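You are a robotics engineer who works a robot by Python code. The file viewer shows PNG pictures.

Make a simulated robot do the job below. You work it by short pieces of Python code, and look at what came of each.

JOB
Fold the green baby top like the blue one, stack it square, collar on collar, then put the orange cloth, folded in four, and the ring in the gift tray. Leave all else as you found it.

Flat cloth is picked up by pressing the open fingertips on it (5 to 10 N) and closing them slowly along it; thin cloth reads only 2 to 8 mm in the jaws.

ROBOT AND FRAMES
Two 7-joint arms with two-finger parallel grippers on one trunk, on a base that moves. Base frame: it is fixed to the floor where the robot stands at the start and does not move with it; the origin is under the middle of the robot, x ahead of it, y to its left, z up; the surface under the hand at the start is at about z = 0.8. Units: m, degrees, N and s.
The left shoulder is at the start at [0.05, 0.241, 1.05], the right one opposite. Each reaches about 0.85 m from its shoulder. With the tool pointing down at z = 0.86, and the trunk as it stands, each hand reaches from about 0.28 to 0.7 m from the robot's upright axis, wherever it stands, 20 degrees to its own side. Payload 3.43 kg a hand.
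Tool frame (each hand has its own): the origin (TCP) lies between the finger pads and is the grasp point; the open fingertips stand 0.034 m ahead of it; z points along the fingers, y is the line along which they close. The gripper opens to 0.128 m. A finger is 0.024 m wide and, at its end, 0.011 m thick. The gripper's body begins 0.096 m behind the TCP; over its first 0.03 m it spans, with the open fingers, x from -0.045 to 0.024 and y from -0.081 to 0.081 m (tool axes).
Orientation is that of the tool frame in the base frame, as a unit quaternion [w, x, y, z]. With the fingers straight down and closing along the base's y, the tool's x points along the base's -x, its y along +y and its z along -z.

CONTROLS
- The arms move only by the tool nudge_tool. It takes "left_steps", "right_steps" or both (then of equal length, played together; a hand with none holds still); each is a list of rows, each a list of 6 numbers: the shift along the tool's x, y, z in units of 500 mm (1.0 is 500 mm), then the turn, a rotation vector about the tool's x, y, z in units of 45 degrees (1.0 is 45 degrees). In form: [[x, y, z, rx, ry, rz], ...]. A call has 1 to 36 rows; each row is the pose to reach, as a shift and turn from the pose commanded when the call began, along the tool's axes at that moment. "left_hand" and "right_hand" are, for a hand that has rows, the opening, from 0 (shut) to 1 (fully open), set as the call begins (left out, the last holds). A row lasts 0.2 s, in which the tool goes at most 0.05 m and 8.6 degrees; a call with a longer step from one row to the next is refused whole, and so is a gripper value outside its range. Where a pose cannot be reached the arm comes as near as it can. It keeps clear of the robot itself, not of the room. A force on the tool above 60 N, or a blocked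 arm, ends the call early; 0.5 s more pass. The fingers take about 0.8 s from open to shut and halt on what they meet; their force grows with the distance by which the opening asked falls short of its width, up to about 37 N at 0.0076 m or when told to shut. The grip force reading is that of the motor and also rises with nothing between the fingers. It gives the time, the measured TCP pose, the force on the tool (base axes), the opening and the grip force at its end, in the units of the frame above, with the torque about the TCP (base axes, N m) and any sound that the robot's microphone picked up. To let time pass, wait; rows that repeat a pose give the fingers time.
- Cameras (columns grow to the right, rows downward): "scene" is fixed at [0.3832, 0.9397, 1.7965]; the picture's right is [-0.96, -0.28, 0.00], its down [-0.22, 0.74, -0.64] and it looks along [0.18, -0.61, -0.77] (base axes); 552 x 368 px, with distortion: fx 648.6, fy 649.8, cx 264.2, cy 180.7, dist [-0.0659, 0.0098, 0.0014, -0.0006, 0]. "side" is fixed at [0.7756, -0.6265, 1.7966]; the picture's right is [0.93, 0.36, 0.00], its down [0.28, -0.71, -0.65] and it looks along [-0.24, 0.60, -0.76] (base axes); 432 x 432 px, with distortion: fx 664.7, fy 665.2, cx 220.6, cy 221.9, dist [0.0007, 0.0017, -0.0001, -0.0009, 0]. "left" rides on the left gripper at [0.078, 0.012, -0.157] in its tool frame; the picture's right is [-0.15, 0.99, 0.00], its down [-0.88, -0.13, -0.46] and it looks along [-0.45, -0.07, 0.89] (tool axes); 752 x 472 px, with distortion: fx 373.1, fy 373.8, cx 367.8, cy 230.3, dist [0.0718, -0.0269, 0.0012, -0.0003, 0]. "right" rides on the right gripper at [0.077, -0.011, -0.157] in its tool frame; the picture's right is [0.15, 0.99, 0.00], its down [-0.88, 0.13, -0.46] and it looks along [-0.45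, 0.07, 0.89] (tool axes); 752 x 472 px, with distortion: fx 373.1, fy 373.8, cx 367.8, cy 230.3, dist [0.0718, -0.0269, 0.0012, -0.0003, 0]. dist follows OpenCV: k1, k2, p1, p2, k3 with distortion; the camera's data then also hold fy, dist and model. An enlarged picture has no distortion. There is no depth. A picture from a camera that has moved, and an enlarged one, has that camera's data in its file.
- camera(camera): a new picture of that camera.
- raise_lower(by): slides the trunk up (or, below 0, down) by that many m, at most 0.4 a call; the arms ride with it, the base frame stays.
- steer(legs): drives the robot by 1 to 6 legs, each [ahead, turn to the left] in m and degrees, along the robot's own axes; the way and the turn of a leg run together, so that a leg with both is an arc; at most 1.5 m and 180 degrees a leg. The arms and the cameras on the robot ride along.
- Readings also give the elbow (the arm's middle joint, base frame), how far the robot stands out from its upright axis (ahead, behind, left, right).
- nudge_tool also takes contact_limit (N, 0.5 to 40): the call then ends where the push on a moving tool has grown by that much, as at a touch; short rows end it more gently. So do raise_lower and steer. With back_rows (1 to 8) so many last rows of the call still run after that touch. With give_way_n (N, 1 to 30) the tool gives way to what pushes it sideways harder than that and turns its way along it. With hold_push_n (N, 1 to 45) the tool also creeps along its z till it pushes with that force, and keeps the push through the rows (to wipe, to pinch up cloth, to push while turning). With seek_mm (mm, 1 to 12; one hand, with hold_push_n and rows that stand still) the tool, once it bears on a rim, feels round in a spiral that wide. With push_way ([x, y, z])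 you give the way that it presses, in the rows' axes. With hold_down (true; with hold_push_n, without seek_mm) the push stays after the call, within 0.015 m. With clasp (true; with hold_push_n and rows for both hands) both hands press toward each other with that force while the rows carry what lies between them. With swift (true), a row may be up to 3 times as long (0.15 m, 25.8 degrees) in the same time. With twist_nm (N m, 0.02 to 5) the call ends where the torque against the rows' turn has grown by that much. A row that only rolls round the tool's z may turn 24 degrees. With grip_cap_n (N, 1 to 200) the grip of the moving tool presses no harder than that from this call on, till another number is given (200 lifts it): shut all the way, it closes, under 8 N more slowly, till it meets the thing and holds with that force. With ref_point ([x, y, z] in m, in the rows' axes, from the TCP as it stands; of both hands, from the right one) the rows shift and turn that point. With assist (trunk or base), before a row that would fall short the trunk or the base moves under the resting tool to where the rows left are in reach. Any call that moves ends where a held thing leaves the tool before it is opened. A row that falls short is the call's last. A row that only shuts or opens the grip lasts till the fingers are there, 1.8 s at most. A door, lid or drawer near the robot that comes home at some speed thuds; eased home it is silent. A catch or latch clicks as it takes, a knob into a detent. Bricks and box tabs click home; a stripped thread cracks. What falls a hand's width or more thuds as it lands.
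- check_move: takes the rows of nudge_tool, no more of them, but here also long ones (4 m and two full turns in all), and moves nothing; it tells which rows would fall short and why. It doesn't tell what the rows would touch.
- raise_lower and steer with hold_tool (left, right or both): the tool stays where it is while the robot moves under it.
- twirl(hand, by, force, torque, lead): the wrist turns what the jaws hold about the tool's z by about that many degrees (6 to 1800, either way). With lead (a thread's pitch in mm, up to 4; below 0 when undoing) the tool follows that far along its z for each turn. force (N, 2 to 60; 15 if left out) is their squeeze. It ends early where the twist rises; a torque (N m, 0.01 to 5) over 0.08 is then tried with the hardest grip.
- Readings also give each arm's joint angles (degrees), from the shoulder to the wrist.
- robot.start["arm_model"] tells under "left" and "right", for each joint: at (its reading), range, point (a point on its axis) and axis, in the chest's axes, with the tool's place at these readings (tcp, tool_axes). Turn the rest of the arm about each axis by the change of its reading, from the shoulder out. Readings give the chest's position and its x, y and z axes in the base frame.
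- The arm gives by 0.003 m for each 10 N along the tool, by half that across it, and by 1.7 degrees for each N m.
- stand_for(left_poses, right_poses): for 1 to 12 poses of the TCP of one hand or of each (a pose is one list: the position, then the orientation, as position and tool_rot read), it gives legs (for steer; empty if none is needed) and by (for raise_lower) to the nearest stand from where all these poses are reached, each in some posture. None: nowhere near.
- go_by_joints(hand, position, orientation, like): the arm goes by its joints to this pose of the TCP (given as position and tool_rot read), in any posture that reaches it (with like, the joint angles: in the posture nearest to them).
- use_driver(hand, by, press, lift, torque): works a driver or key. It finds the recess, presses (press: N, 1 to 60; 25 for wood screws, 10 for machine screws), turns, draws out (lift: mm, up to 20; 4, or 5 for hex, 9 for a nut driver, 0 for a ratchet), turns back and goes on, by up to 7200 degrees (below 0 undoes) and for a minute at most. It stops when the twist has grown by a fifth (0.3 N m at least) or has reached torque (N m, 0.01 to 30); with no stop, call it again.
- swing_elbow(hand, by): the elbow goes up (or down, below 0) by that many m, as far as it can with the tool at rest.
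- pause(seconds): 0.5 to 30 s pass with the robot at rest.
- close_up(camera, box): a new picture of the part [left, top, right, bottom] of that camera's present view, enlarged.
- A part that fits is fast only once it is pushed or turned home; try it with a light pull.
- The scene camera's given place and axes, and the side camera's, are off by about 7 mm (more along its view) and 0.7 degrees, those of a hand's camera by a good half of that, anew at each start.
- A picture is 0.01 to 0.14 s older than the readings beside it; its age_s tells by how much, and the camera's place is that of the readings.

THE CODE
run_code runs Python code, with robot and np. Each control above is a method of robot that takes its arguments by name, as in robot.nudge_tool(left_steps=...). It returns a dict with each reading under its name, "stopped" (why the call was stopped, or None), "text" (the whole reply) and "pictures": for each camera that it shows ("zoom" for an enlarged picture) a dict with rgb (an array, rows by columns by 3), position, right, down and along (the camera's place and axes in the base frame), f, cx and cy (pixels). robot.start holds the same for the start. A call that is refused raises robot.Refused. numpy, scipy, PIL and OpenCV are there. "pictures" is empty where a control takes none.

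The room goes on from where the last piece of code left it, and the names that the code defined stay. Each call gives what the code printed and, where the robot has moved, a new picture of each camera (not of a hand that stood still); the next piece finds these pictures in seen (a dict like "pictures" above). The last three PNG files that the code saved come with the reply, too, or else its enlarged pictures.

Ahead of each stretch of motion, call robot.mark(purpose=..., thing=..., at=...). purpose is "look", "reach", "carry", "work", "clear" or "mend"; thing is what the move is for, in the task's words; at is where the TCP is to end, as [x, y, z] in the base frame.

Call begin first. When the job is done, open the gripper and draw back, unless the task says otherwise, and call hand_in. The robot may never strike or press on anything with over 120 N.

Request:
begin()

```text
The code runs in /workdir/runs/start0.
clock: 0.0
left_position: [0.3628, 0.4836, 0.9665]
left_tool_rot: [0.0, 0.0, 1.0, 0.0]
left_ft_force: [0.0, 0.0, 0.0]
left_ft_torque: [0.0, 0.0, 0.0]
left_opening: 0.128
left_gripper_force: 0.1
left_joint angles: [0.8, 111.0, 9.3, 99.7, 112.5, -95.8, 12.4]
left_elbow: [0.068, 0.53, 1.164]
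right_position: [0.3703, 0.0442, 1.0092]
right_tool_rot: [0.001, 0.002, 1.0, 0.002]
right_ft_force: [0.0, 0.0, 0.0]
right_ft_torque: [0.0, 0.0, 0.0]
right_opening: 0.128
right_gripper_force: 0.1
right_joint angles: [117.2, 5.2, -85.1, 86.8, -63.1, 98.0, -95.0]
right_elbow: [0.325, -0.249, 1.194]
trunk travel left (down, up): [-0.221, 0.18]
robot x, y, heading: [-0.0006, 0.0022, 0.1]
stands out: [0.42, 0.28, 0.59, 0.3]
chest position: [0.0, -0.0, 1.0502]
chest axes: [[1.0, 0.0, 0.0], [0.0, 1.0, 0.0], [0.0, 0.0, 1.0]]
at 0 s; pictures: scene, right, left, side
```

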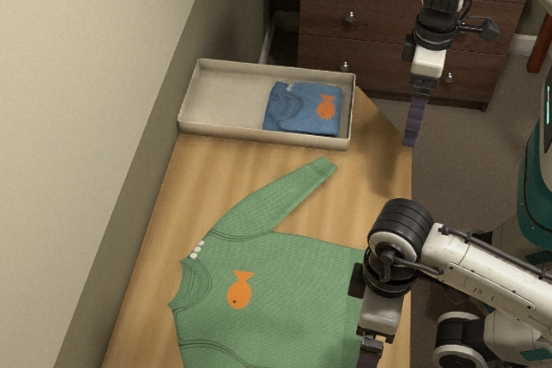

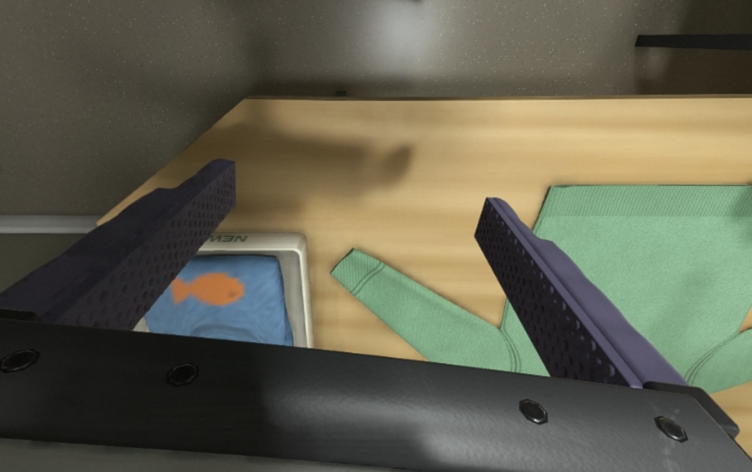

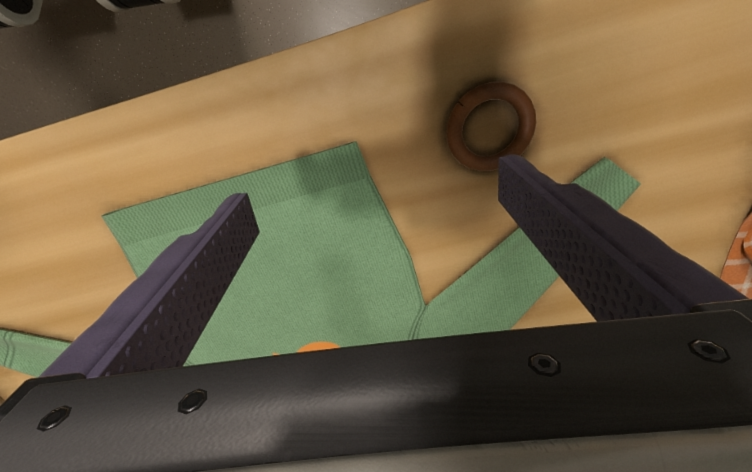

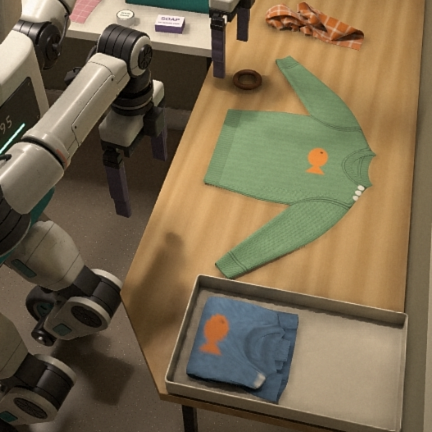

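```python
import json, cv2
from PIL import Image
print(robot.start.keys())
print(robot.start['text'][:1500] if 'text' in robot.start else '')
for k,v in robot.start['pictures'].items():
    print(k,{a:(b if a!='rgb' else b.shape) for a,b in v.items()})
print(robot.start['arm_model'])
r=robot.close_up(camera='side',box=[160,260,432,432])
r2=robot.close_up(camera='scene',box=[170,40,370,173])
r3=robot.close_up(camera='side',box=[180,0,400,150])
print(r['text'])
print({a:(b if a!='rgb' else b.shape) for a,b in r['pictures']['zoom'].items()})
```

```text
dict_keys(['stopped', 'text', 'clock', 'left_position', 'left_tool_rot', 'left_ft_force', 'left_ft_torque', 'left_opening', 'left_gripper_force', 'left_joint angles', 'left_elbow', 'right_position', 'right_tool_rot', 'right_ft_force', 'right_ft_torque', 'right_opening', 'right_gripper_force', 'right_joint angles', 'right_elbow', 'trunk travel left (down, up)', 'robot x, y, heading', 'stands out', 'chest position', 'chest axes', 'pictures', 'arm_model'])
clock: 0.0
left_position: [0.3628, 0.4836, 0.9665]
left_tool_rot: [0.0, 0.0, 1.0, 0.0]
left_ft_force: [0.0, 0.0, 0.0]
left_ft_torque: [0.0, 0.0, 0.0]
left_opening: 0.128
left_gripper_force: 0.1
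left_joint angles: [0.8, 111.0, 9.3, 99.7, 112.5, -95.8, 12.4]
left_elbow: [0.068, 0.53, 1.164]
right_position: [0.3703, 0.0442, 1.0092]
right_tool_rot: [0.001, 0.002, 1.0, 0.002]
right_ft_force: [0.0, 0.0, 0.0]
right_ft_torque: [0.0, 0.0, 0.0]
right_opening: 0.128
right_gripper_force: 0.1
right_joint angles: [117.2, 5.2, -85.1, 86.8, -63.1, 98.0, -95.0]
right_elbow: [0.325, -0.249, 1.194]
trunk travel left (down, up): [-0.221, 0.18]
robot x, y, heading: [-0.0006, 0.0022, 0.1]
stands out: [0.42, 0.28, 0.59, 0.3]
chest position: [0.0, -0.0, 1.0502]
chest axes: [[1.0, 0.0, 0.0], [0.0, 1.0, 0.0], [0.0, 0.0, 1.0]]
scene {'position': array([0.3832, 0.9397, 1.7965]), 'right': array([-0.9598, -0.2806,  0.    ]), 'down': array([-0.2157,  0.7376, -0.6398]), 'along': array([ 0.1795, -0.6141, -0.7685]), 'f': 648.6, 'cx': 264.2, 'cy': 180.7, 'fy': 649.8, 'dist': array([-0.0659,  0.0098,  0.0014, -0.0006,  0.    ]), 'model': 'radial', 'age_s': 0.055, 'rgb': (368, 552, 3)}
right {'position': array([0.2921, 0.0324, 1.167 ]), 'right': array([-0.1429,  0.9897,  0.0032]), 'down': array([0.8805, 0.1257, 0.457 ]), 'along': array([ 0.4518,  0.0682, -0.8895]), 'f': 373.1, 'cx': 367.8, 'cy': 230.3, 'fy': 373.8, 'dist': array([ 0.0718, -0.0269,  0.0012, -0.0003,  0.    ]), 'model': 'radial', 'age_s': 0.015, 'rgb': (472, 752, 3)}
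left {'position': array([0.2852, 0.4949, 1.1236]), 'right': array([ 0.1463,  0.9892, -0.    ]), 'down': array([ 0.8806, -0.1302,  0.4557]), 'along': array([ 0.4508, -0.0667, -0.8902]), 'f': 373.1, 'cx': 367.8, 'cy': 230.3, 'fy': 373.8, 'dist': array([ 0.0718, -0.0269,  0.0012, -0.0003,  0.    ]), 'model': 'radial', 'age_s': 0.018, 'rgb': (472, 752, 3)}
side {'position': array([ 0.7756, -0.6265,  1.7966]), 'right': array([0.9311, 0.3647, 0.    ]), 'down': array([ 0.2776, -0.7087, -0.6486]), 'along': array([-0.2365,  0.6039, -0.7612]), 'f': 664.7, 'cx': 220.6, 'cy': 221.9, 'fy': 665.2, 'dist': array([ 0.0007,  0.0017, -0.0001, -0.0009,  0.    ]), 'model': 'radial', 'age_s': 0.048, 'rgb': (432, 432, 3)}
{'left': {'at': [0.79, 110.95, 9.28, 99.65, 112.48, -95.85, 12.38], 'range': [[-66.0, 170.0], [-23.0, 147.0], [-147.0, 147.0], [2.0, 144.0], [-164.0, 164.0], [-115.0, 115.0], [-172.0, 172.0]], 'point': [[0.05, 0.1767, 0.0], [0.05, 0.2411, 0.0], [0.0495, 0.328, 0.0333], [0.0682, 0.5295, 0.1141], [0.1646, 0.5272, 0.1315], [0.3628, 0.4837, 0.1523], [0.3629, 0.4837, 0.0973]], 'axis': [[0.0, -1.0, 0.0], [0.9999, 0.0, 0.0138], [0.005, -0.9339, -0.3575], [0.174, 0.3529, -0.9193], [-0.9716, 0.2134, -0.102], [-0.2146, -0.9767, 0.0004], [-0.0001, 0.0004, 1.0]], 'slides': [False, False, False, False, False, False, False], 'tcp': [0.3629, 0.4836, -0.0837], 'tool_axes': [[-1.0, 0.0002, -0.0001], [0.0002, 1.0, -0.0004], [0.0001, -0.0004, -1.0]]}, 'right': {'at': [117.2, 5.18, -85.11, 86.83, -63.13, 97.99, -95.02], 'range': [[-66.0, 170.0], [-23.0, 147.0], [-147.0, 147.0], [2.0, 144.0], [-164.0, 164.0], [-115.0, 115.0], [-172.0, 172.0]], 'point': [[0.05, -0.1768, 0.0], [0.05, -0.2412, 0.0], [0.1324, -0.2495, 0.0423], [0.3254, -0.2493, 0.1435], [0.3517, -0.1576, 0.166], [0.3701, 0.0435, 0.195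], [0.3701, 0.0437, 0.14]], 'axis': [[0.0, -1.0, 0.0], [0.4571, 0.0, -0.8894], [0.8858, -0.0903, 0.4552], [-0.4623, -0.0849, 0.8827], [0.09, 0.9858, 0.142], [-0.9958, 0.091, -0.0007], [0.001, 0.0029, -1.0]], 'slides': [False, False, False, False, False, False, False], 'tcp': [0.3703, 0.0442, -0.041], 'tool_axes': [[-1.0, 0.0035, -0.001], [0.0035, 1.0, 0.0029], [0.001, 0.0029, -1.0]]}}
1.59 times; it has an f, cx and cy of its own
{'position': array([ 0.7756, -0.6265,  1.7966]), 'right': array([0.9311, 0.3647, 0.    ]), 'down': array([ 0.2776, -0.7087, -0.6486]), 'along': array([-0.2365,  0.6039, -0.7612]), 'f': 1055.2, 'cx': 96.1, 'cy': 78.0, 'age_s': 0.048, 'rgb': (432, 432, 3)}
at 0 s; pictures: 002_zoom.png, 003_zoom.png, 004_zoom.png
```

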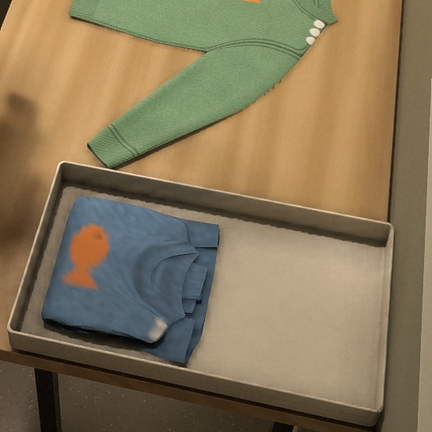

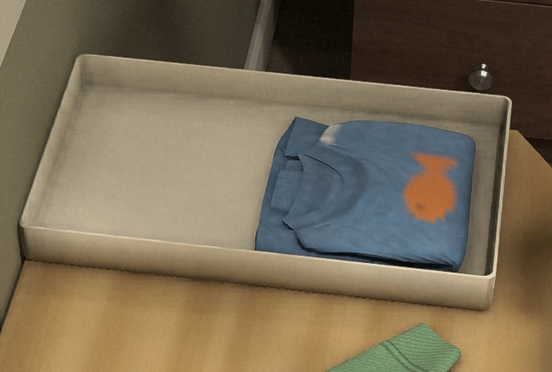

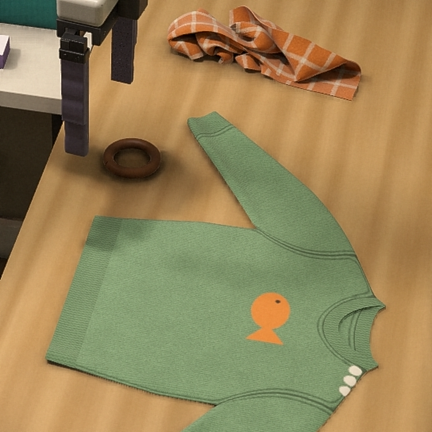

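```python
r=robot.close_up(camera='side',box=[178,283,308,413])
r2=robot.close_up(camera='scene',box=[250,72,355,142])
r3=robot.close_up(camera='right',box=[130,220,330,346])
```

```text
at 0 s; pictures: 005_zoom.png, 006_zoom.png, 007_zoom.png
```

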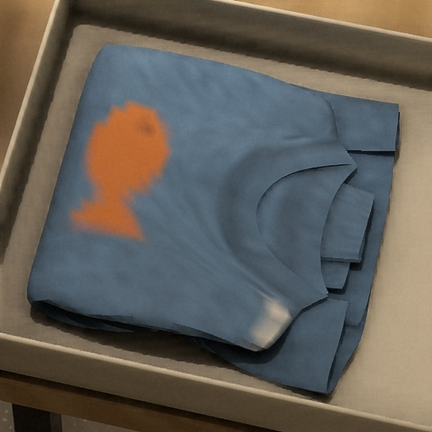

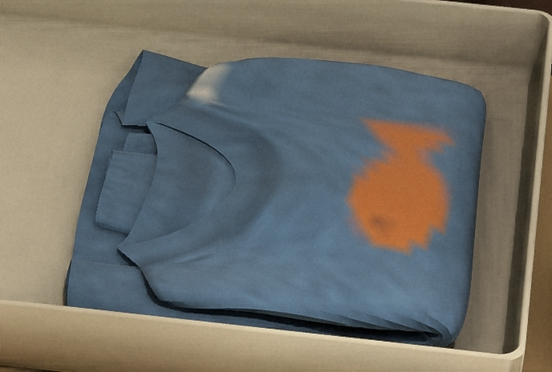

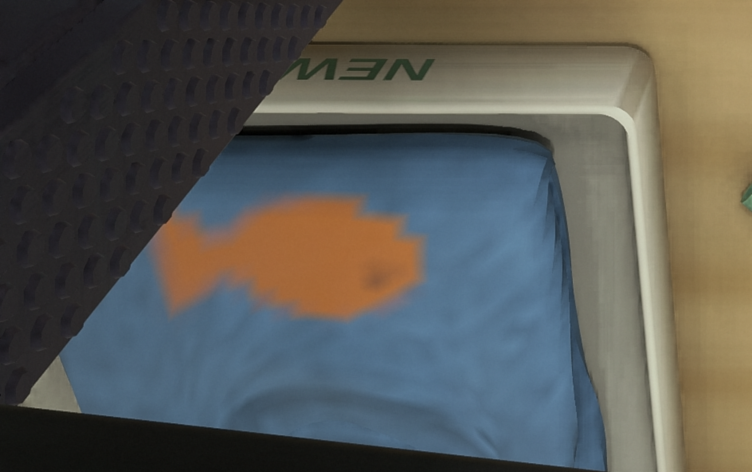

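```python
from scipy.spatial.transform import Rotation as Rot
def camK(p):
    return np.array([[p['f'],0,p['cx']],[0,p.get('fy',p['f']),p['cy']],[0,0,1.]]), np.array(p.get('dist',np.zeros(5)),float)
def camR(p):
    return np.array([p['right'],p['down'],p['along']],float)
def proj(p,P):
    P=np.asarray(P,float); sh=P.shape[:-1]
    Q=(P.reshape(-1,3)-p['position'])@camR(p).T
    K,d=camK(p)
    z=np.where(Q[:,2]>1e-3,Q[:,2],np.nan)
    x=Q[:,0]/z;y=Q[:,1]/z;r2=x*x+y*y
    rad=1+d[0]*r2+d[1]*r2**2+d[4]*r2**3
    xd=x*rad+2*d[2]*x*y+d[3]*(r2+2*x*x); yd=y*rad+d[2]*(r2+2*y*y)+2*d[3]*x*y
    uv=np.stack([K[0,0]*xd+K[0,2],K[1,1]*yd+K[1,2]],1)
    uv[r2>2.2]=np.nan
    return uv.reshape(sh+(2,))
def ray(p,u,v):
    K,d=camK(p)
    xy=cv2.undistortPoints(np.array([[[u,v]]],float),K,d)[0,0]
    r=camR(p).T@np.array([xy[0],xy[1],1.]); return r/np.linalg.norm(r)
def hit(p,u,v,z=0.8):
    r=ray(p,u,v); o=np.array(p['position']); return o+r*(z-o[2])/r[2]
def tri(obs):
    A=np.zeros((3,3));b=np.zeros(3)
    for p,u,v in obs:
        r=ray(p,u,v);M=np.eye(3)-np.outer(r,r);A+=M;b+=M@p['position']
    X=np.linalg.solve(A,b)
    return X,[round(float(np.linalg.norm(np.cross(X-p['position'],ray(p,u,v)))),4) for p,u,v in obs]
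def ortho(p,xr=(0.25,0.95),yr=(-0.35,0.9),z=0.8,s=1000,grid=0.05):
    # picture: up = +x, left = +y
    H=int(round((xr[1]-xr[0])*s));W=int(round((yr[1]-yr[0])*s))
    X=xr[1]-np.arange(H)/s;Y=yr[1]-np.arange(W)/s
    P=np.stack([np.repeat(X[:,None],W,1),np.repeat(Y[None],H,0),np.full((H,W),z)],-1)
    uv=np.nan_to_num(proj(p,P),nan=-10).astype(np.float32)
    im=cv2.remap(np.ascontiguousarray(p['rgb']),uv[...,0],uv[...,1],cv2.INTER_CUBIC)
    if grid:
        ov=im.copy()
        for x in np.arange(np.ceil(xr[0]/grid)*grid,xr[1],grid):
            r=int(round((xr[1]-x)*s));cv2.line(ov,(0,r),(W,r),(255,255,255),1)
        for y in np.arange(np.ceil(yr[0]/grid)*grid,yr[1],grid):
            c=int(round((yr[1]-y)*s));cv2.line(ov,(c,0),(c,H),(255,255,255),1)
        im=cv2.addWeighted(ov,0.25,im,0.75,0)
        for x in np.arange(np.ceil(xr[0]/grid)*grid,xr[1],grid):
            r=int(round((xr[1]-x)*s));cv2.putText(im,'%.2f'%x,(2,r-2),0,0.4,(255,255,0),1)
        for y in np.arange(np.ceil(yr[0]/grid)*grid,yr[1],grid):
            c=int(round((yr[1]-y)*s));cv2.putText(im,'%.2f'%y,(c-15,12),0,0.4,(255,255,0),1)
    return im
def save(im,n): Image.fromarray(im).save(n)
P0=robot.start['pictures']
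save(ortho(P0['side']),'o_side.png');save(ortho(P0['scene']),'o_scene.png')
save(np.vstack([ortho(P0['left'],xr=(0.25,0.75)),ortho(P0['right'],xr=(0.25,0.75))]),'o_hand.png')
```

```text
at 0 s; pictures: o_side.png, o_scene.png, o_hand.png
```

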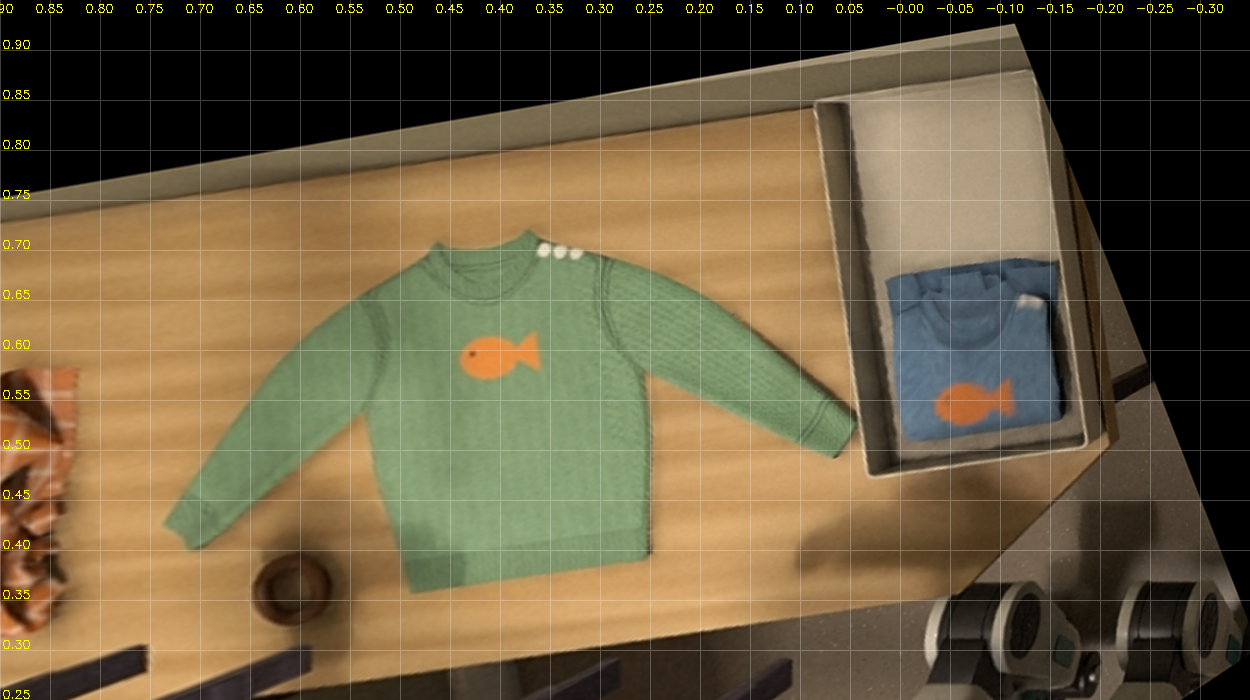

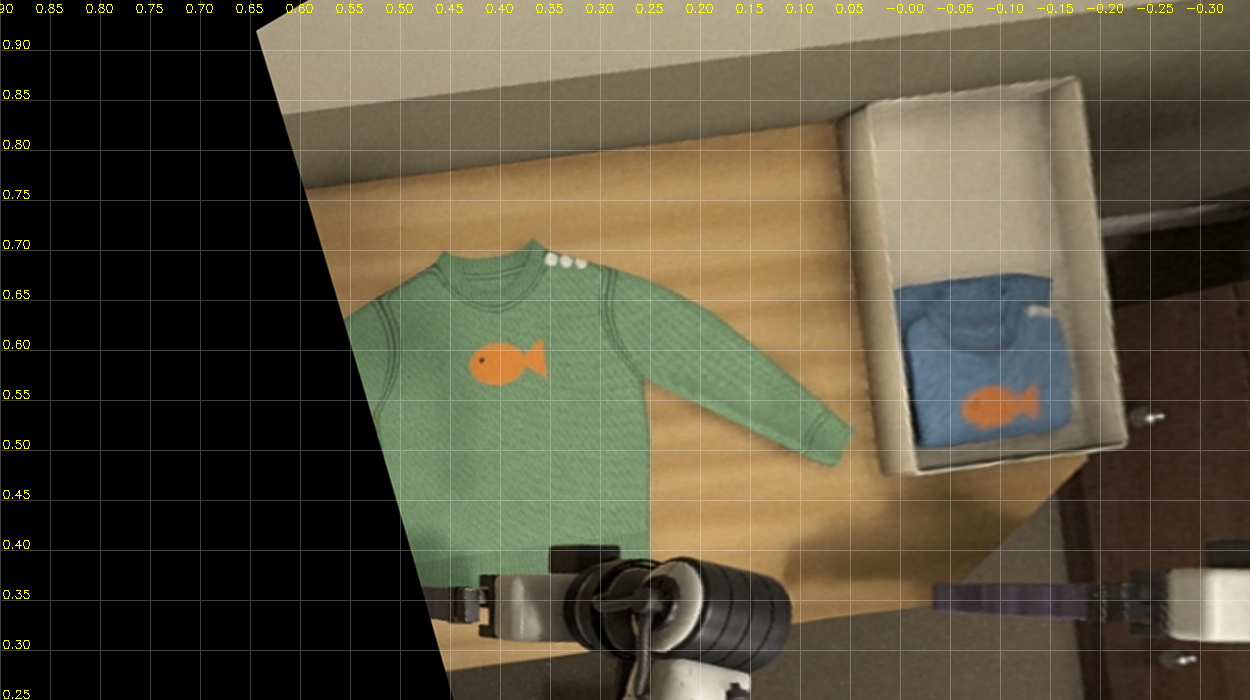

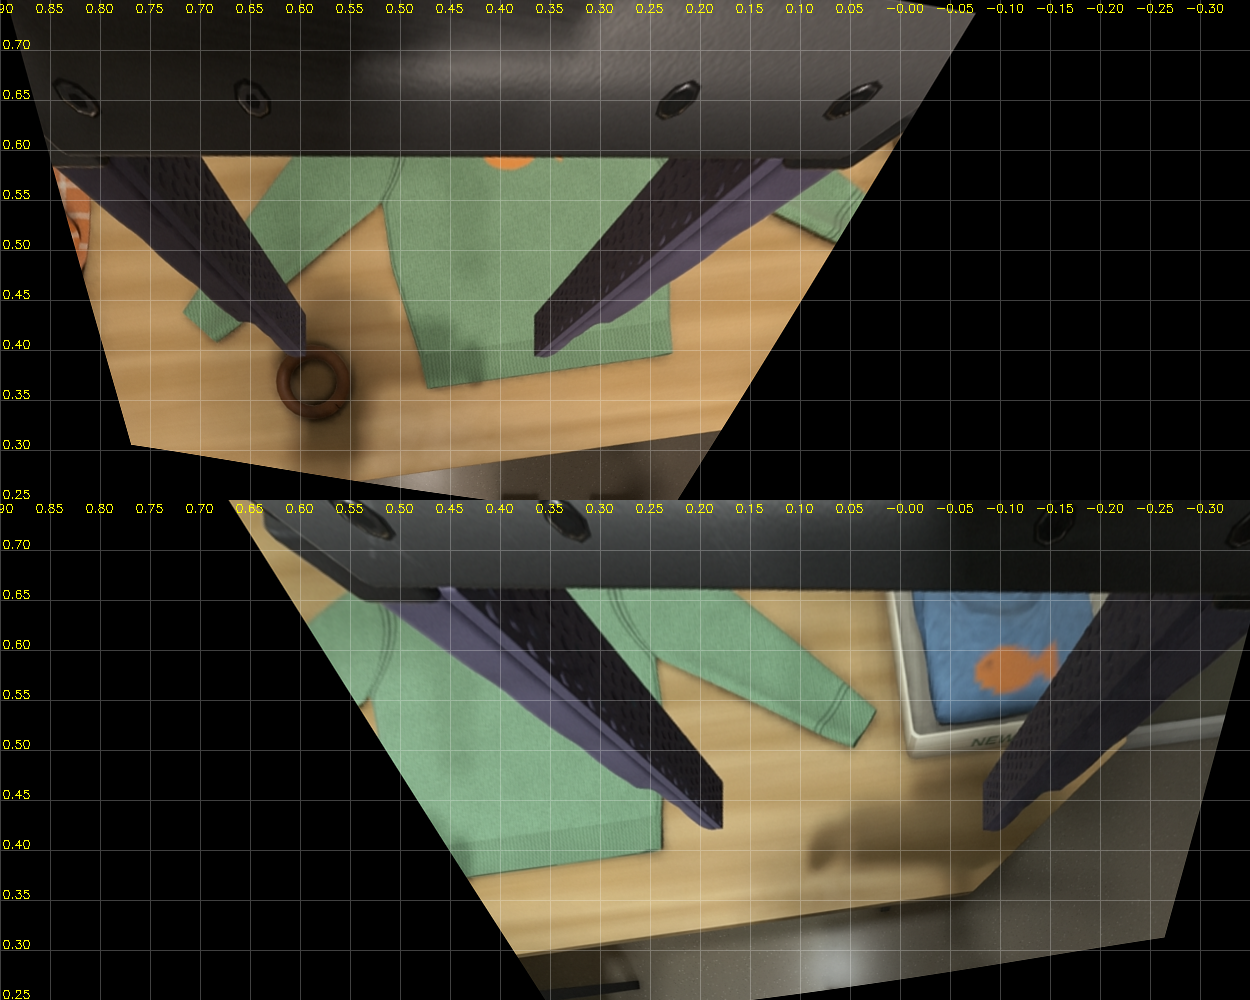

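```python
save(ortho(P0['side'],xr=(-0.3,0.95),yr=(0.3,1.4),s=800),'o_side.png')
a=[ortho(P0[c],xr=(-0.5,0.8),yr=(-0.8,1.3),z=0.0,s=350,grid=0.1) for c in ['side','scene','left','right']]
im=np.vstack([np.hstack(a[:2]),np.hstack(a[2:])])
im=(255*(im/255.)**0.6).astype(np.uint8)
save(im,'o_floor.png')
r=robot.close_up(camera='side',box=[255,0,375,60])
save(r['pictures']['zoom']['rgb'],'z.png')
```

```text
at 0 s; pictures: o_side.png, o_floor.png, z.png
```

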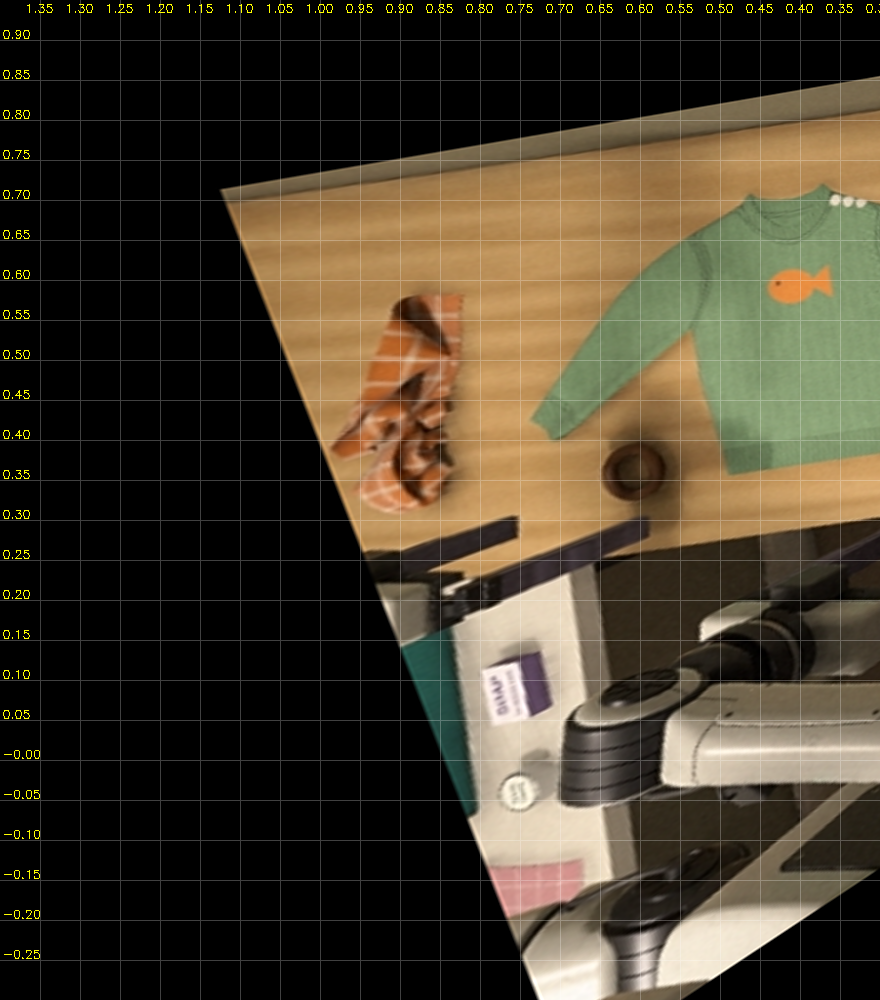

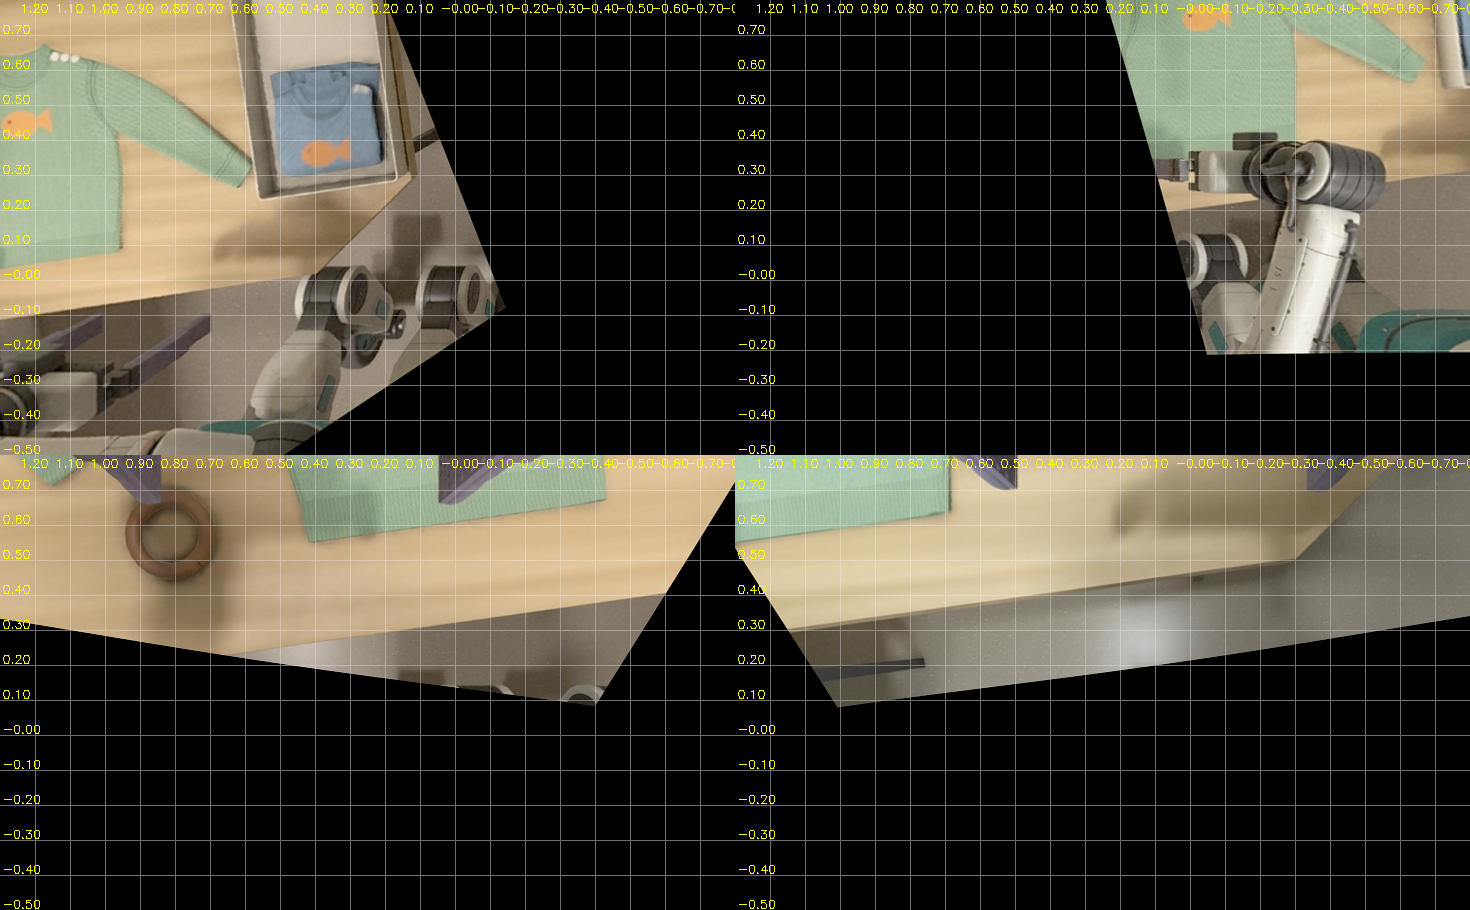

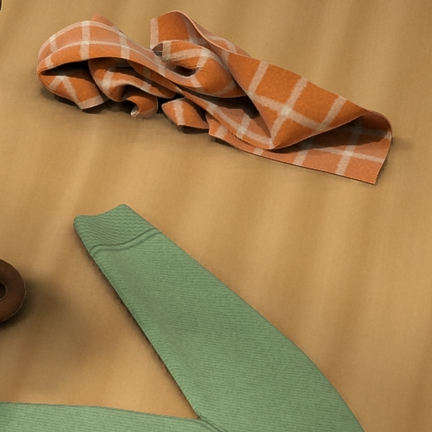

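```python
def zoom(cam,u,v,w,h=None):
    W,H={'side':(432,432),'scene':(552,368),'left':(752,472),'right':(752,472)}[cam]
    if h is None: h=w*H/W
    l=min(max(u-w/2,0),W-w);t=min(max(v-h/2,0),H-h)
    return robot.close_up(camera=cam,box=[int(l),int(t),int(l+w),int(t+h)])['pictures']['zoom']
def q2R(q): return Rot.from_quat([q[1],q[2],q[3],q[0]]).as_matrix()
def R2q(R):
    q=Rot.from_matrix(R).as_quat(); return [float(q[3]),float(q[0]),float(q[1]),float(q[2])]
def tipbox(st,h):
    R=q2R(st[h+'_tool_rot']);p=np.array(st[h+'_position']);o=st[h+'_opening']
    out=[]
    for s in (-1,1):
        out.append(np.array([p+R@np.array([x,s*(o/2+t),0.034]) for x,t in ((-.012,0),(.012,0),(.012,.011),(-.012,.011))]))
    return out
def drawtips(z,st,hands=('left','right')):
    im=z['rgb'].copy()
    for h in hands:
        for b in tipbox(st,h):
            uv=proj(z,b)
            if np.isfinite(uv).all(): cv2.polylines(im,[np.round(uv*16).astype(np.int32)],True,(255,255,0),1,cv2.LINE_AA,4)
    return im
S0=robot.start
za=zoom('side',142,180,100);zb=zoom('side',232,55,80);zc=zoom('scene',410,125,92)
save(np.hstack([drawtips(za,S0),drawtips(zb,S0)]),'a.png');save(drawtips(zc,S0),'b.png')
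save(np.vstack([drawtips(P0['left'],S0,['left']),drawtips(P0['right'],S0,['right'])]),'c.png')
for z in (za,zb,zc): print(z['f'],z['cx'],z['cy'])
```

```text
2872.3 555.5 396.9
3586.8 154.2 1115.7
3837.5 -591.9 520.4
at 0 s; pictures: a.png, b.png, c.png
```

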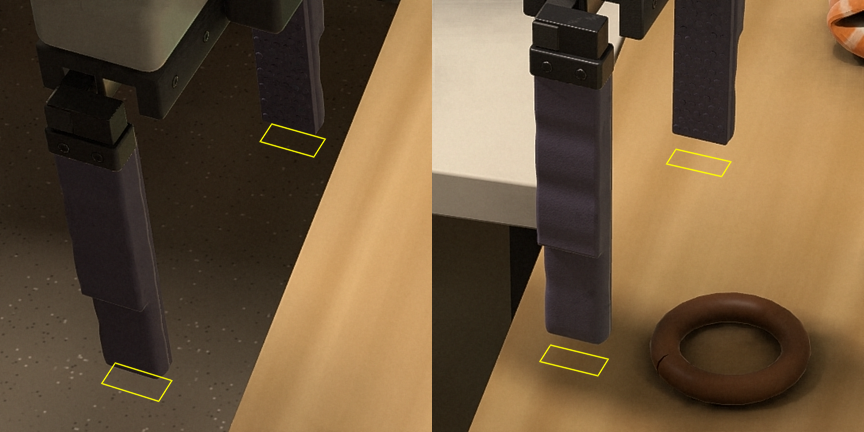

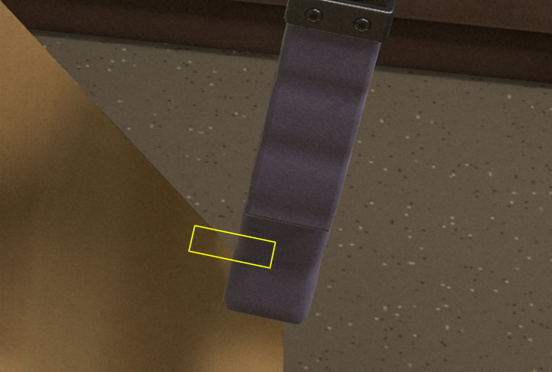

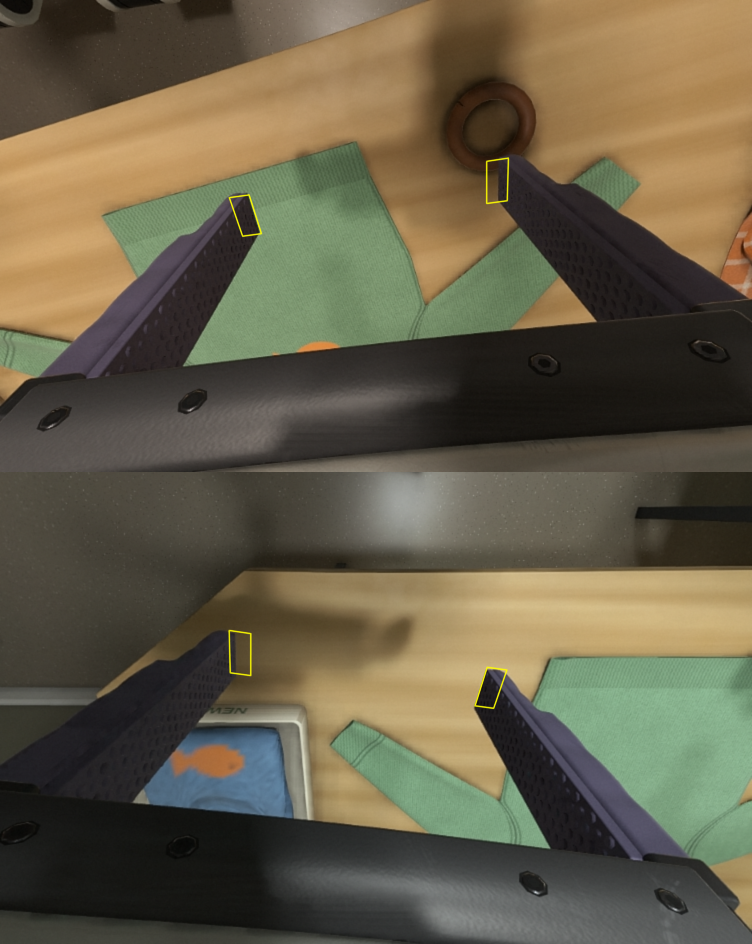

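```python
feat={'hemL':(0.36,0.48),'hemR':(0.395,0.243),'pitL':(0.542,0.527),'pitR':(0.58,0.252),'cuffRin':(0.495,0.06),'cuffRout':(0.527,0.038),
'cuffLin':(0.403,0.695),'cuffLout':(0.43,0.725),'eye':(0.595,0.423),'colL':(0.703,0.458),'colR':(0.715,0.37),'tabC':(0.355,-0.065),'tabC2':(0.505,-0.215)}
Z={}
for cam in ['side','scene','left','right']:
    tiles=[]
    for n,(x,y) in feat.items():
        uv=proj(P0[cam],[x,y,0.8]);H,W=P0[cam]['rgb'].shape[:2]
        if not np.isfinite(uv).all() or not(0<uv[0]<W and 0<uv[1]<H): continue
        if cam in('left','right') and uv[1]>345: continue
        z=zoom(cam,uv[0],uv[1],W/6 if cam in('side','scene') else W/3)
        c=proj(z,[x,y,0.8]);h,w=z['rgb'].shape[:2]
        l=int(min(max(c[0]-100,0),w-200));t=int(min(max(c[1]-100,0),h-200))
        Z[cam,n]=(z,l,t,len(tiles))
        tl=z['rgb'][t:t+200,l:l+200].copy();cv2.putText(tl,n,(2,12),0,0.45,(255,255,0),1);tiles.append(tl)
    while len(tiles)%7: tiles.append(np.zeros((200,200,3),np.uint8))
    Z[cam]=np.vstack([np.hstack(tiles[i:i+7]) for i in range(0,len(tiles),7)])
save(np.vstack([Z['side'],Z['scene']]),'a.png');save(np.vstack([Z['left'],Z['right']]),'b.png')
print(Z['left'].shape,Z['right'].shape)
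zl=zoom('left',375,190,330);zr=zoom('right',355,195,330)
save(np.vstack([drawtips(zl,S0,['left']),drawtips(zr,S0,['right'])]),'c.png')
```

```text
(200, 1400, 3) (200, 1400, 3)
at 0 s; pictures: a.png, b.png, c.png
```

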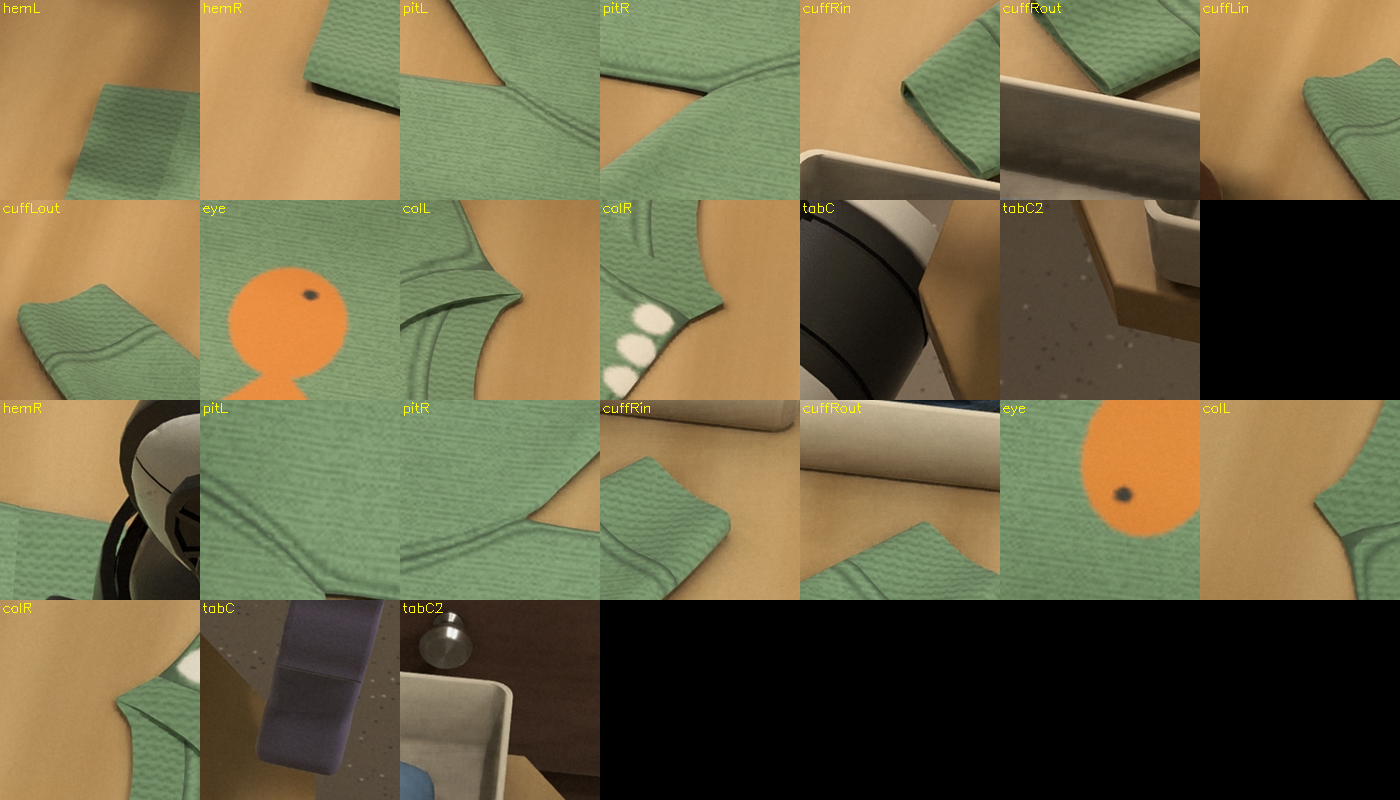

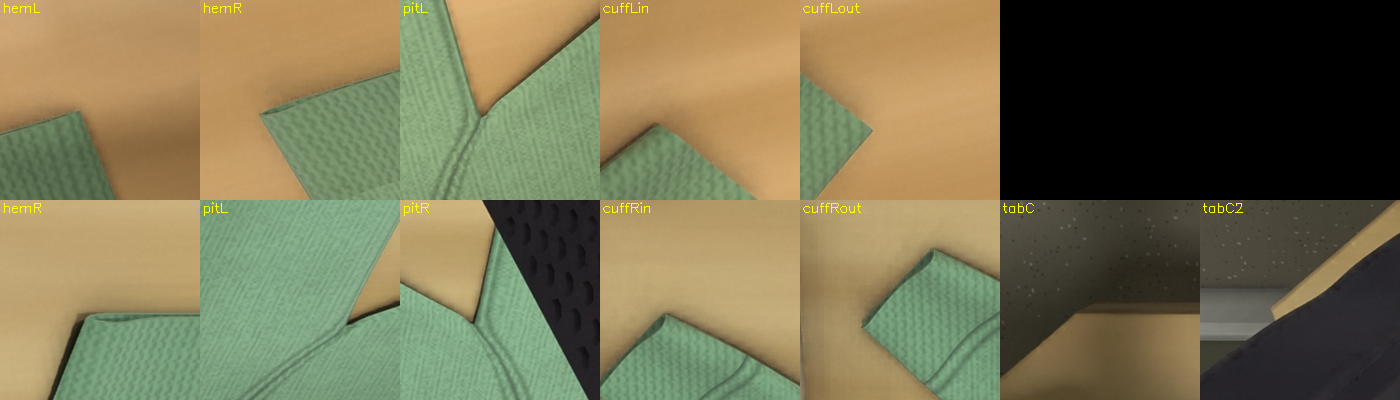

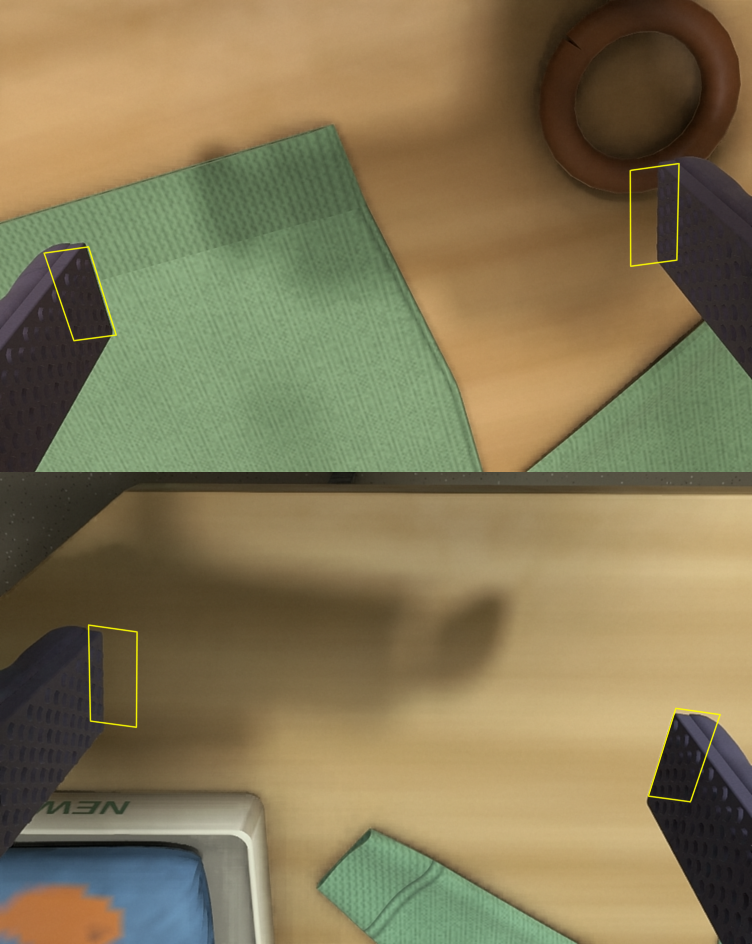

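```python
from scipy.optimize import least_squares
picks={'side':{'hemL':(105,84),'hemR':(305,80),'pitL':(504,86),'pitR':(708,93),'cuffRin':(902,86),'cuffRout':(1110,94),'cuffLin':(1305,80),'cuffLout':(102,284),'eye':(310,295),'colL':(523,295),'colR':(724,303),'tabC':(919,288)},
'scene':{'pitL':(325,594),'pitR':(527,518),'cuffRin':(730,517),'cuffRout':(927,521),'eye':(1123,495),'colL':(1314,501),'colR':(116,701)},
'left':{'hemL':(79,111),'hemR':(260,114),'pitL':(482,118),'cuffLin':(657,123),'cuffLout':(872,130)},
'right':{'hemR':(87,317),'pitL':(347,325),'pitR':(474,323),'cuffRin':(666,314),'cuffRout':(862,327),'tabC':(1075,314)}}
OBS=[] # (camera name, picture, u,v, point name or fixed xyz, weight px)
for cam,d in picks.items():
    for n,(u,v) in d.items():
        z,l,t,i=Z[cam,n]; OBS.append((cam,z,u%200+l,v%200+t,n,4.))
def tipP(st,h,s,x,t=0.,g=0.0035):
    R=q2R(st[h+'_tool_rot']);return np.array(st[h+'_position'])+R@np.array([x,s*(st[h+'_opening']/2+g+t),0.034])
OBS+= [('left',zl,86,243,tipP(S0,'left',-1,.012),4),('left',zl,113,336,tipP(S0,'left',-1,-.012),4),('left',zl,658,163,tipP(S0,'left',1,.012),4),('left',zl,657,262,tipP(S0,'left',1,-.012),4),
('right',zr,102,632-472,tipP(S0,'right',-1,.012),4),('right',zr,102,730-472,tipP(S0,'right',-1,-.012),4),('right',zr,675,714-472,tipP(S0,'right',1,.012),4),('right',zr,647,802-472,tipP(S0,'right',1,-.012),4),
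('side',za,134,372,tipP(S0,'right',-1,0,.009),4),('side',za,288,130,tipP(S0,'right',1,0,0),4),('side',zb,574-432,341,tipP(S0,'left',-1,0,.009),4),('side',zb,699-432,139,tipP(S0,'left',1,0,0),4),
('scene',zc,265,318,tipP(S0,'right',1,0,.009),4)]
CORR={c:np.zeros(6) for c in ['side','scene','left','right']}
def fix(cam,p,c=None):
    c=CORR[cam] if c is None else c
    R=camR(p); R2=Rot.from_rotvec(c[:3]).as_matrix()@R
    q=dict(p);q['right'],q['down'],q['along']=R2;q['position']=np.array(p['position'])+R.T@c[3:];return q
names=[n for n in feat if sum(1 for o in OBS if isinstance(o[4],str) and o[4]==n)>=1]
cams=list(CORR)
def res(x):
    C={c:x[6*i:6*i+6] for i,c in enumerate(cams)};zt=x[24];F={n:np.r_[x[25+2*i:27+2*i],zt+(0 if n.startswith('tab') else 0.004)] for i,n in enumerate(names)}
    r=[]
    for cam,z,u,v,n,w in OBS:
        P=F[n] if isinstance(n,str) else n
        r+=list((proj(fix(cam,z,C[cam]),P)-[u,v])/w)
    for c in cams:
        k=1 if c in('side','scene') else 0.55
        r+=list(C[c][:3]/(k*0.008))+list(C[c][3:]/(k*np.array([.005,.005,.009])))
    r.append((zt-0.8)/0.02)
    return np.array(r)
x0=np.r_[np.zeros(24),0.8,np.ravel([feat[n] for n in names])]
sol=least_squares(res,x0,x_scale=0.01)
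x=sol.x
for i,c in enumerate(cams): CORR[c]=x[6*i:6*i+6];print(c,np.degrees(CORR[c][:3]).round(2),(CORR[c][3:]*1000).round(1))
print('table',x[24],'rms',np.sqrt(np.mean(sol.fun**2)), np.sqrt(np.diag(np.linalg.inv(sol.jac.T@sol.jac)))[24])
F0={n:x[25+2*i:27+2*i] for i,n in enumerate(names)}
for n in F0: print(n,F0[n].round(4))
print(np.round(sol.fun[:2*len(OBS)].reshape(-1,2),1).tolist())
```

```text
side [ 0.36 -0.01  0.02] [-2.  -0.3 -0.2]
scene [-0.67  0.41  0.18] [-0.6 -2.8  4.3]
left [ 0.08 -0.26  0.05] [-3.5  0.4  1.9]
right [-0.1   0.27  0.16] [ 4.6 -0.9  3.5]
table 0.8022660522764226 rms 0.711642071510641 0.0011228894268848512
hemL [0.3624 0.471 ]
hemR [0.397 0.235]
pitL [0.5449 0.5162]
pitR [0.5839 0.2412]
cuffRin [0.4976 0.0503]
cuffRout [0.5323 0.0281]
cuffLin [0.4067 0.6782]
cuffLout [0.4347 0.7107]
eye [0.6008 0.4069]
colL [0.711  0.4446]
colR [0.7236 0.3552]
tabC [ 0.3601 -0.0686]
[[-0.5, -1.4], [-0.9, 0.0], [0.7, -0.8], [0.1, -1.0], [0.0, 0.8], [0.1, 0.1], [-0.8, 1.7], [1.1, -0.1], [0.3, 0.3], [-0.0, -0.4], [-0.1, -0.8], [-0.8, -0.6], [0.5, 0.8], [0.1, -0.9], [0.5, 1.0], [-0.5, -0.7], [0.2, 0.2], [-0.0, -0.3], [-0.1, -0.7], [-0.4, 0.7], [1.7, 0.1], [-0.9, 0.4], [0.9, 0.4], [-0.4, -0.9], [-1.4, -0.7], [-0.6, -0.1], [0.0, 0.1], [-0.0, 0.5], [0.6, -1.0], [-0.2, 0.9], [-1.1, 0.3], [-0.8, -0.7], [0.4, 0.2], [0.2, -0.3], [-0.4, -0.1], [-0.1, -0.4], [1.1, 0.1], [1.1, 0.4], [-0.4, 1.3], [1.6, -1.2], [-0.6, 1.6], [0.5, 0.6], [-0.7, 0.2]]
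at 0 s; pictures: none, as the robot has not moved
```

```python
ZT=0.802
def pic(cam): return fix(cam,robot.camera(camera=cam)['pictures'][cam])
def zm(cam,u,v,w): return fix(cam,zoom(cam,u,v,w))
S=fix('side',P0['side']);C=fix('scene',P0['scene']);PL=fix('left',P0['left']);PR=fix('right',P0['right'])
a=hit(PR,245,99,ZT);b=hit(PR,751,97,ZT);c=hit(PL,0,139,ZT);d=hit(PL,428,0,ZT)
print(a,b,c,d,np.degrees(np.arctan2(-(d-a)[0],(d-a)[1])))
z1=zm('side',243,348,130);z2=zm('scene',302,107,105);z3=zm('side',296,346,272);z4=zm('scene',270,106,200)
save(np.hstack([z1['rgb'],z3['rgb']]),'a.png');save(np.hstack([z2['rgb'],z4['rgb']]),'b.png')
```

```text
[ 0.35849428 -0.06720137  0.802     ] [0.29509329 0.37924275 0.802     ] [0.32120675 0.18208519 0.802     ] [0.27067441 0.53848848 0.802     ] 8.249909762648699
at 0 s; pictures: a.png, b.png
```

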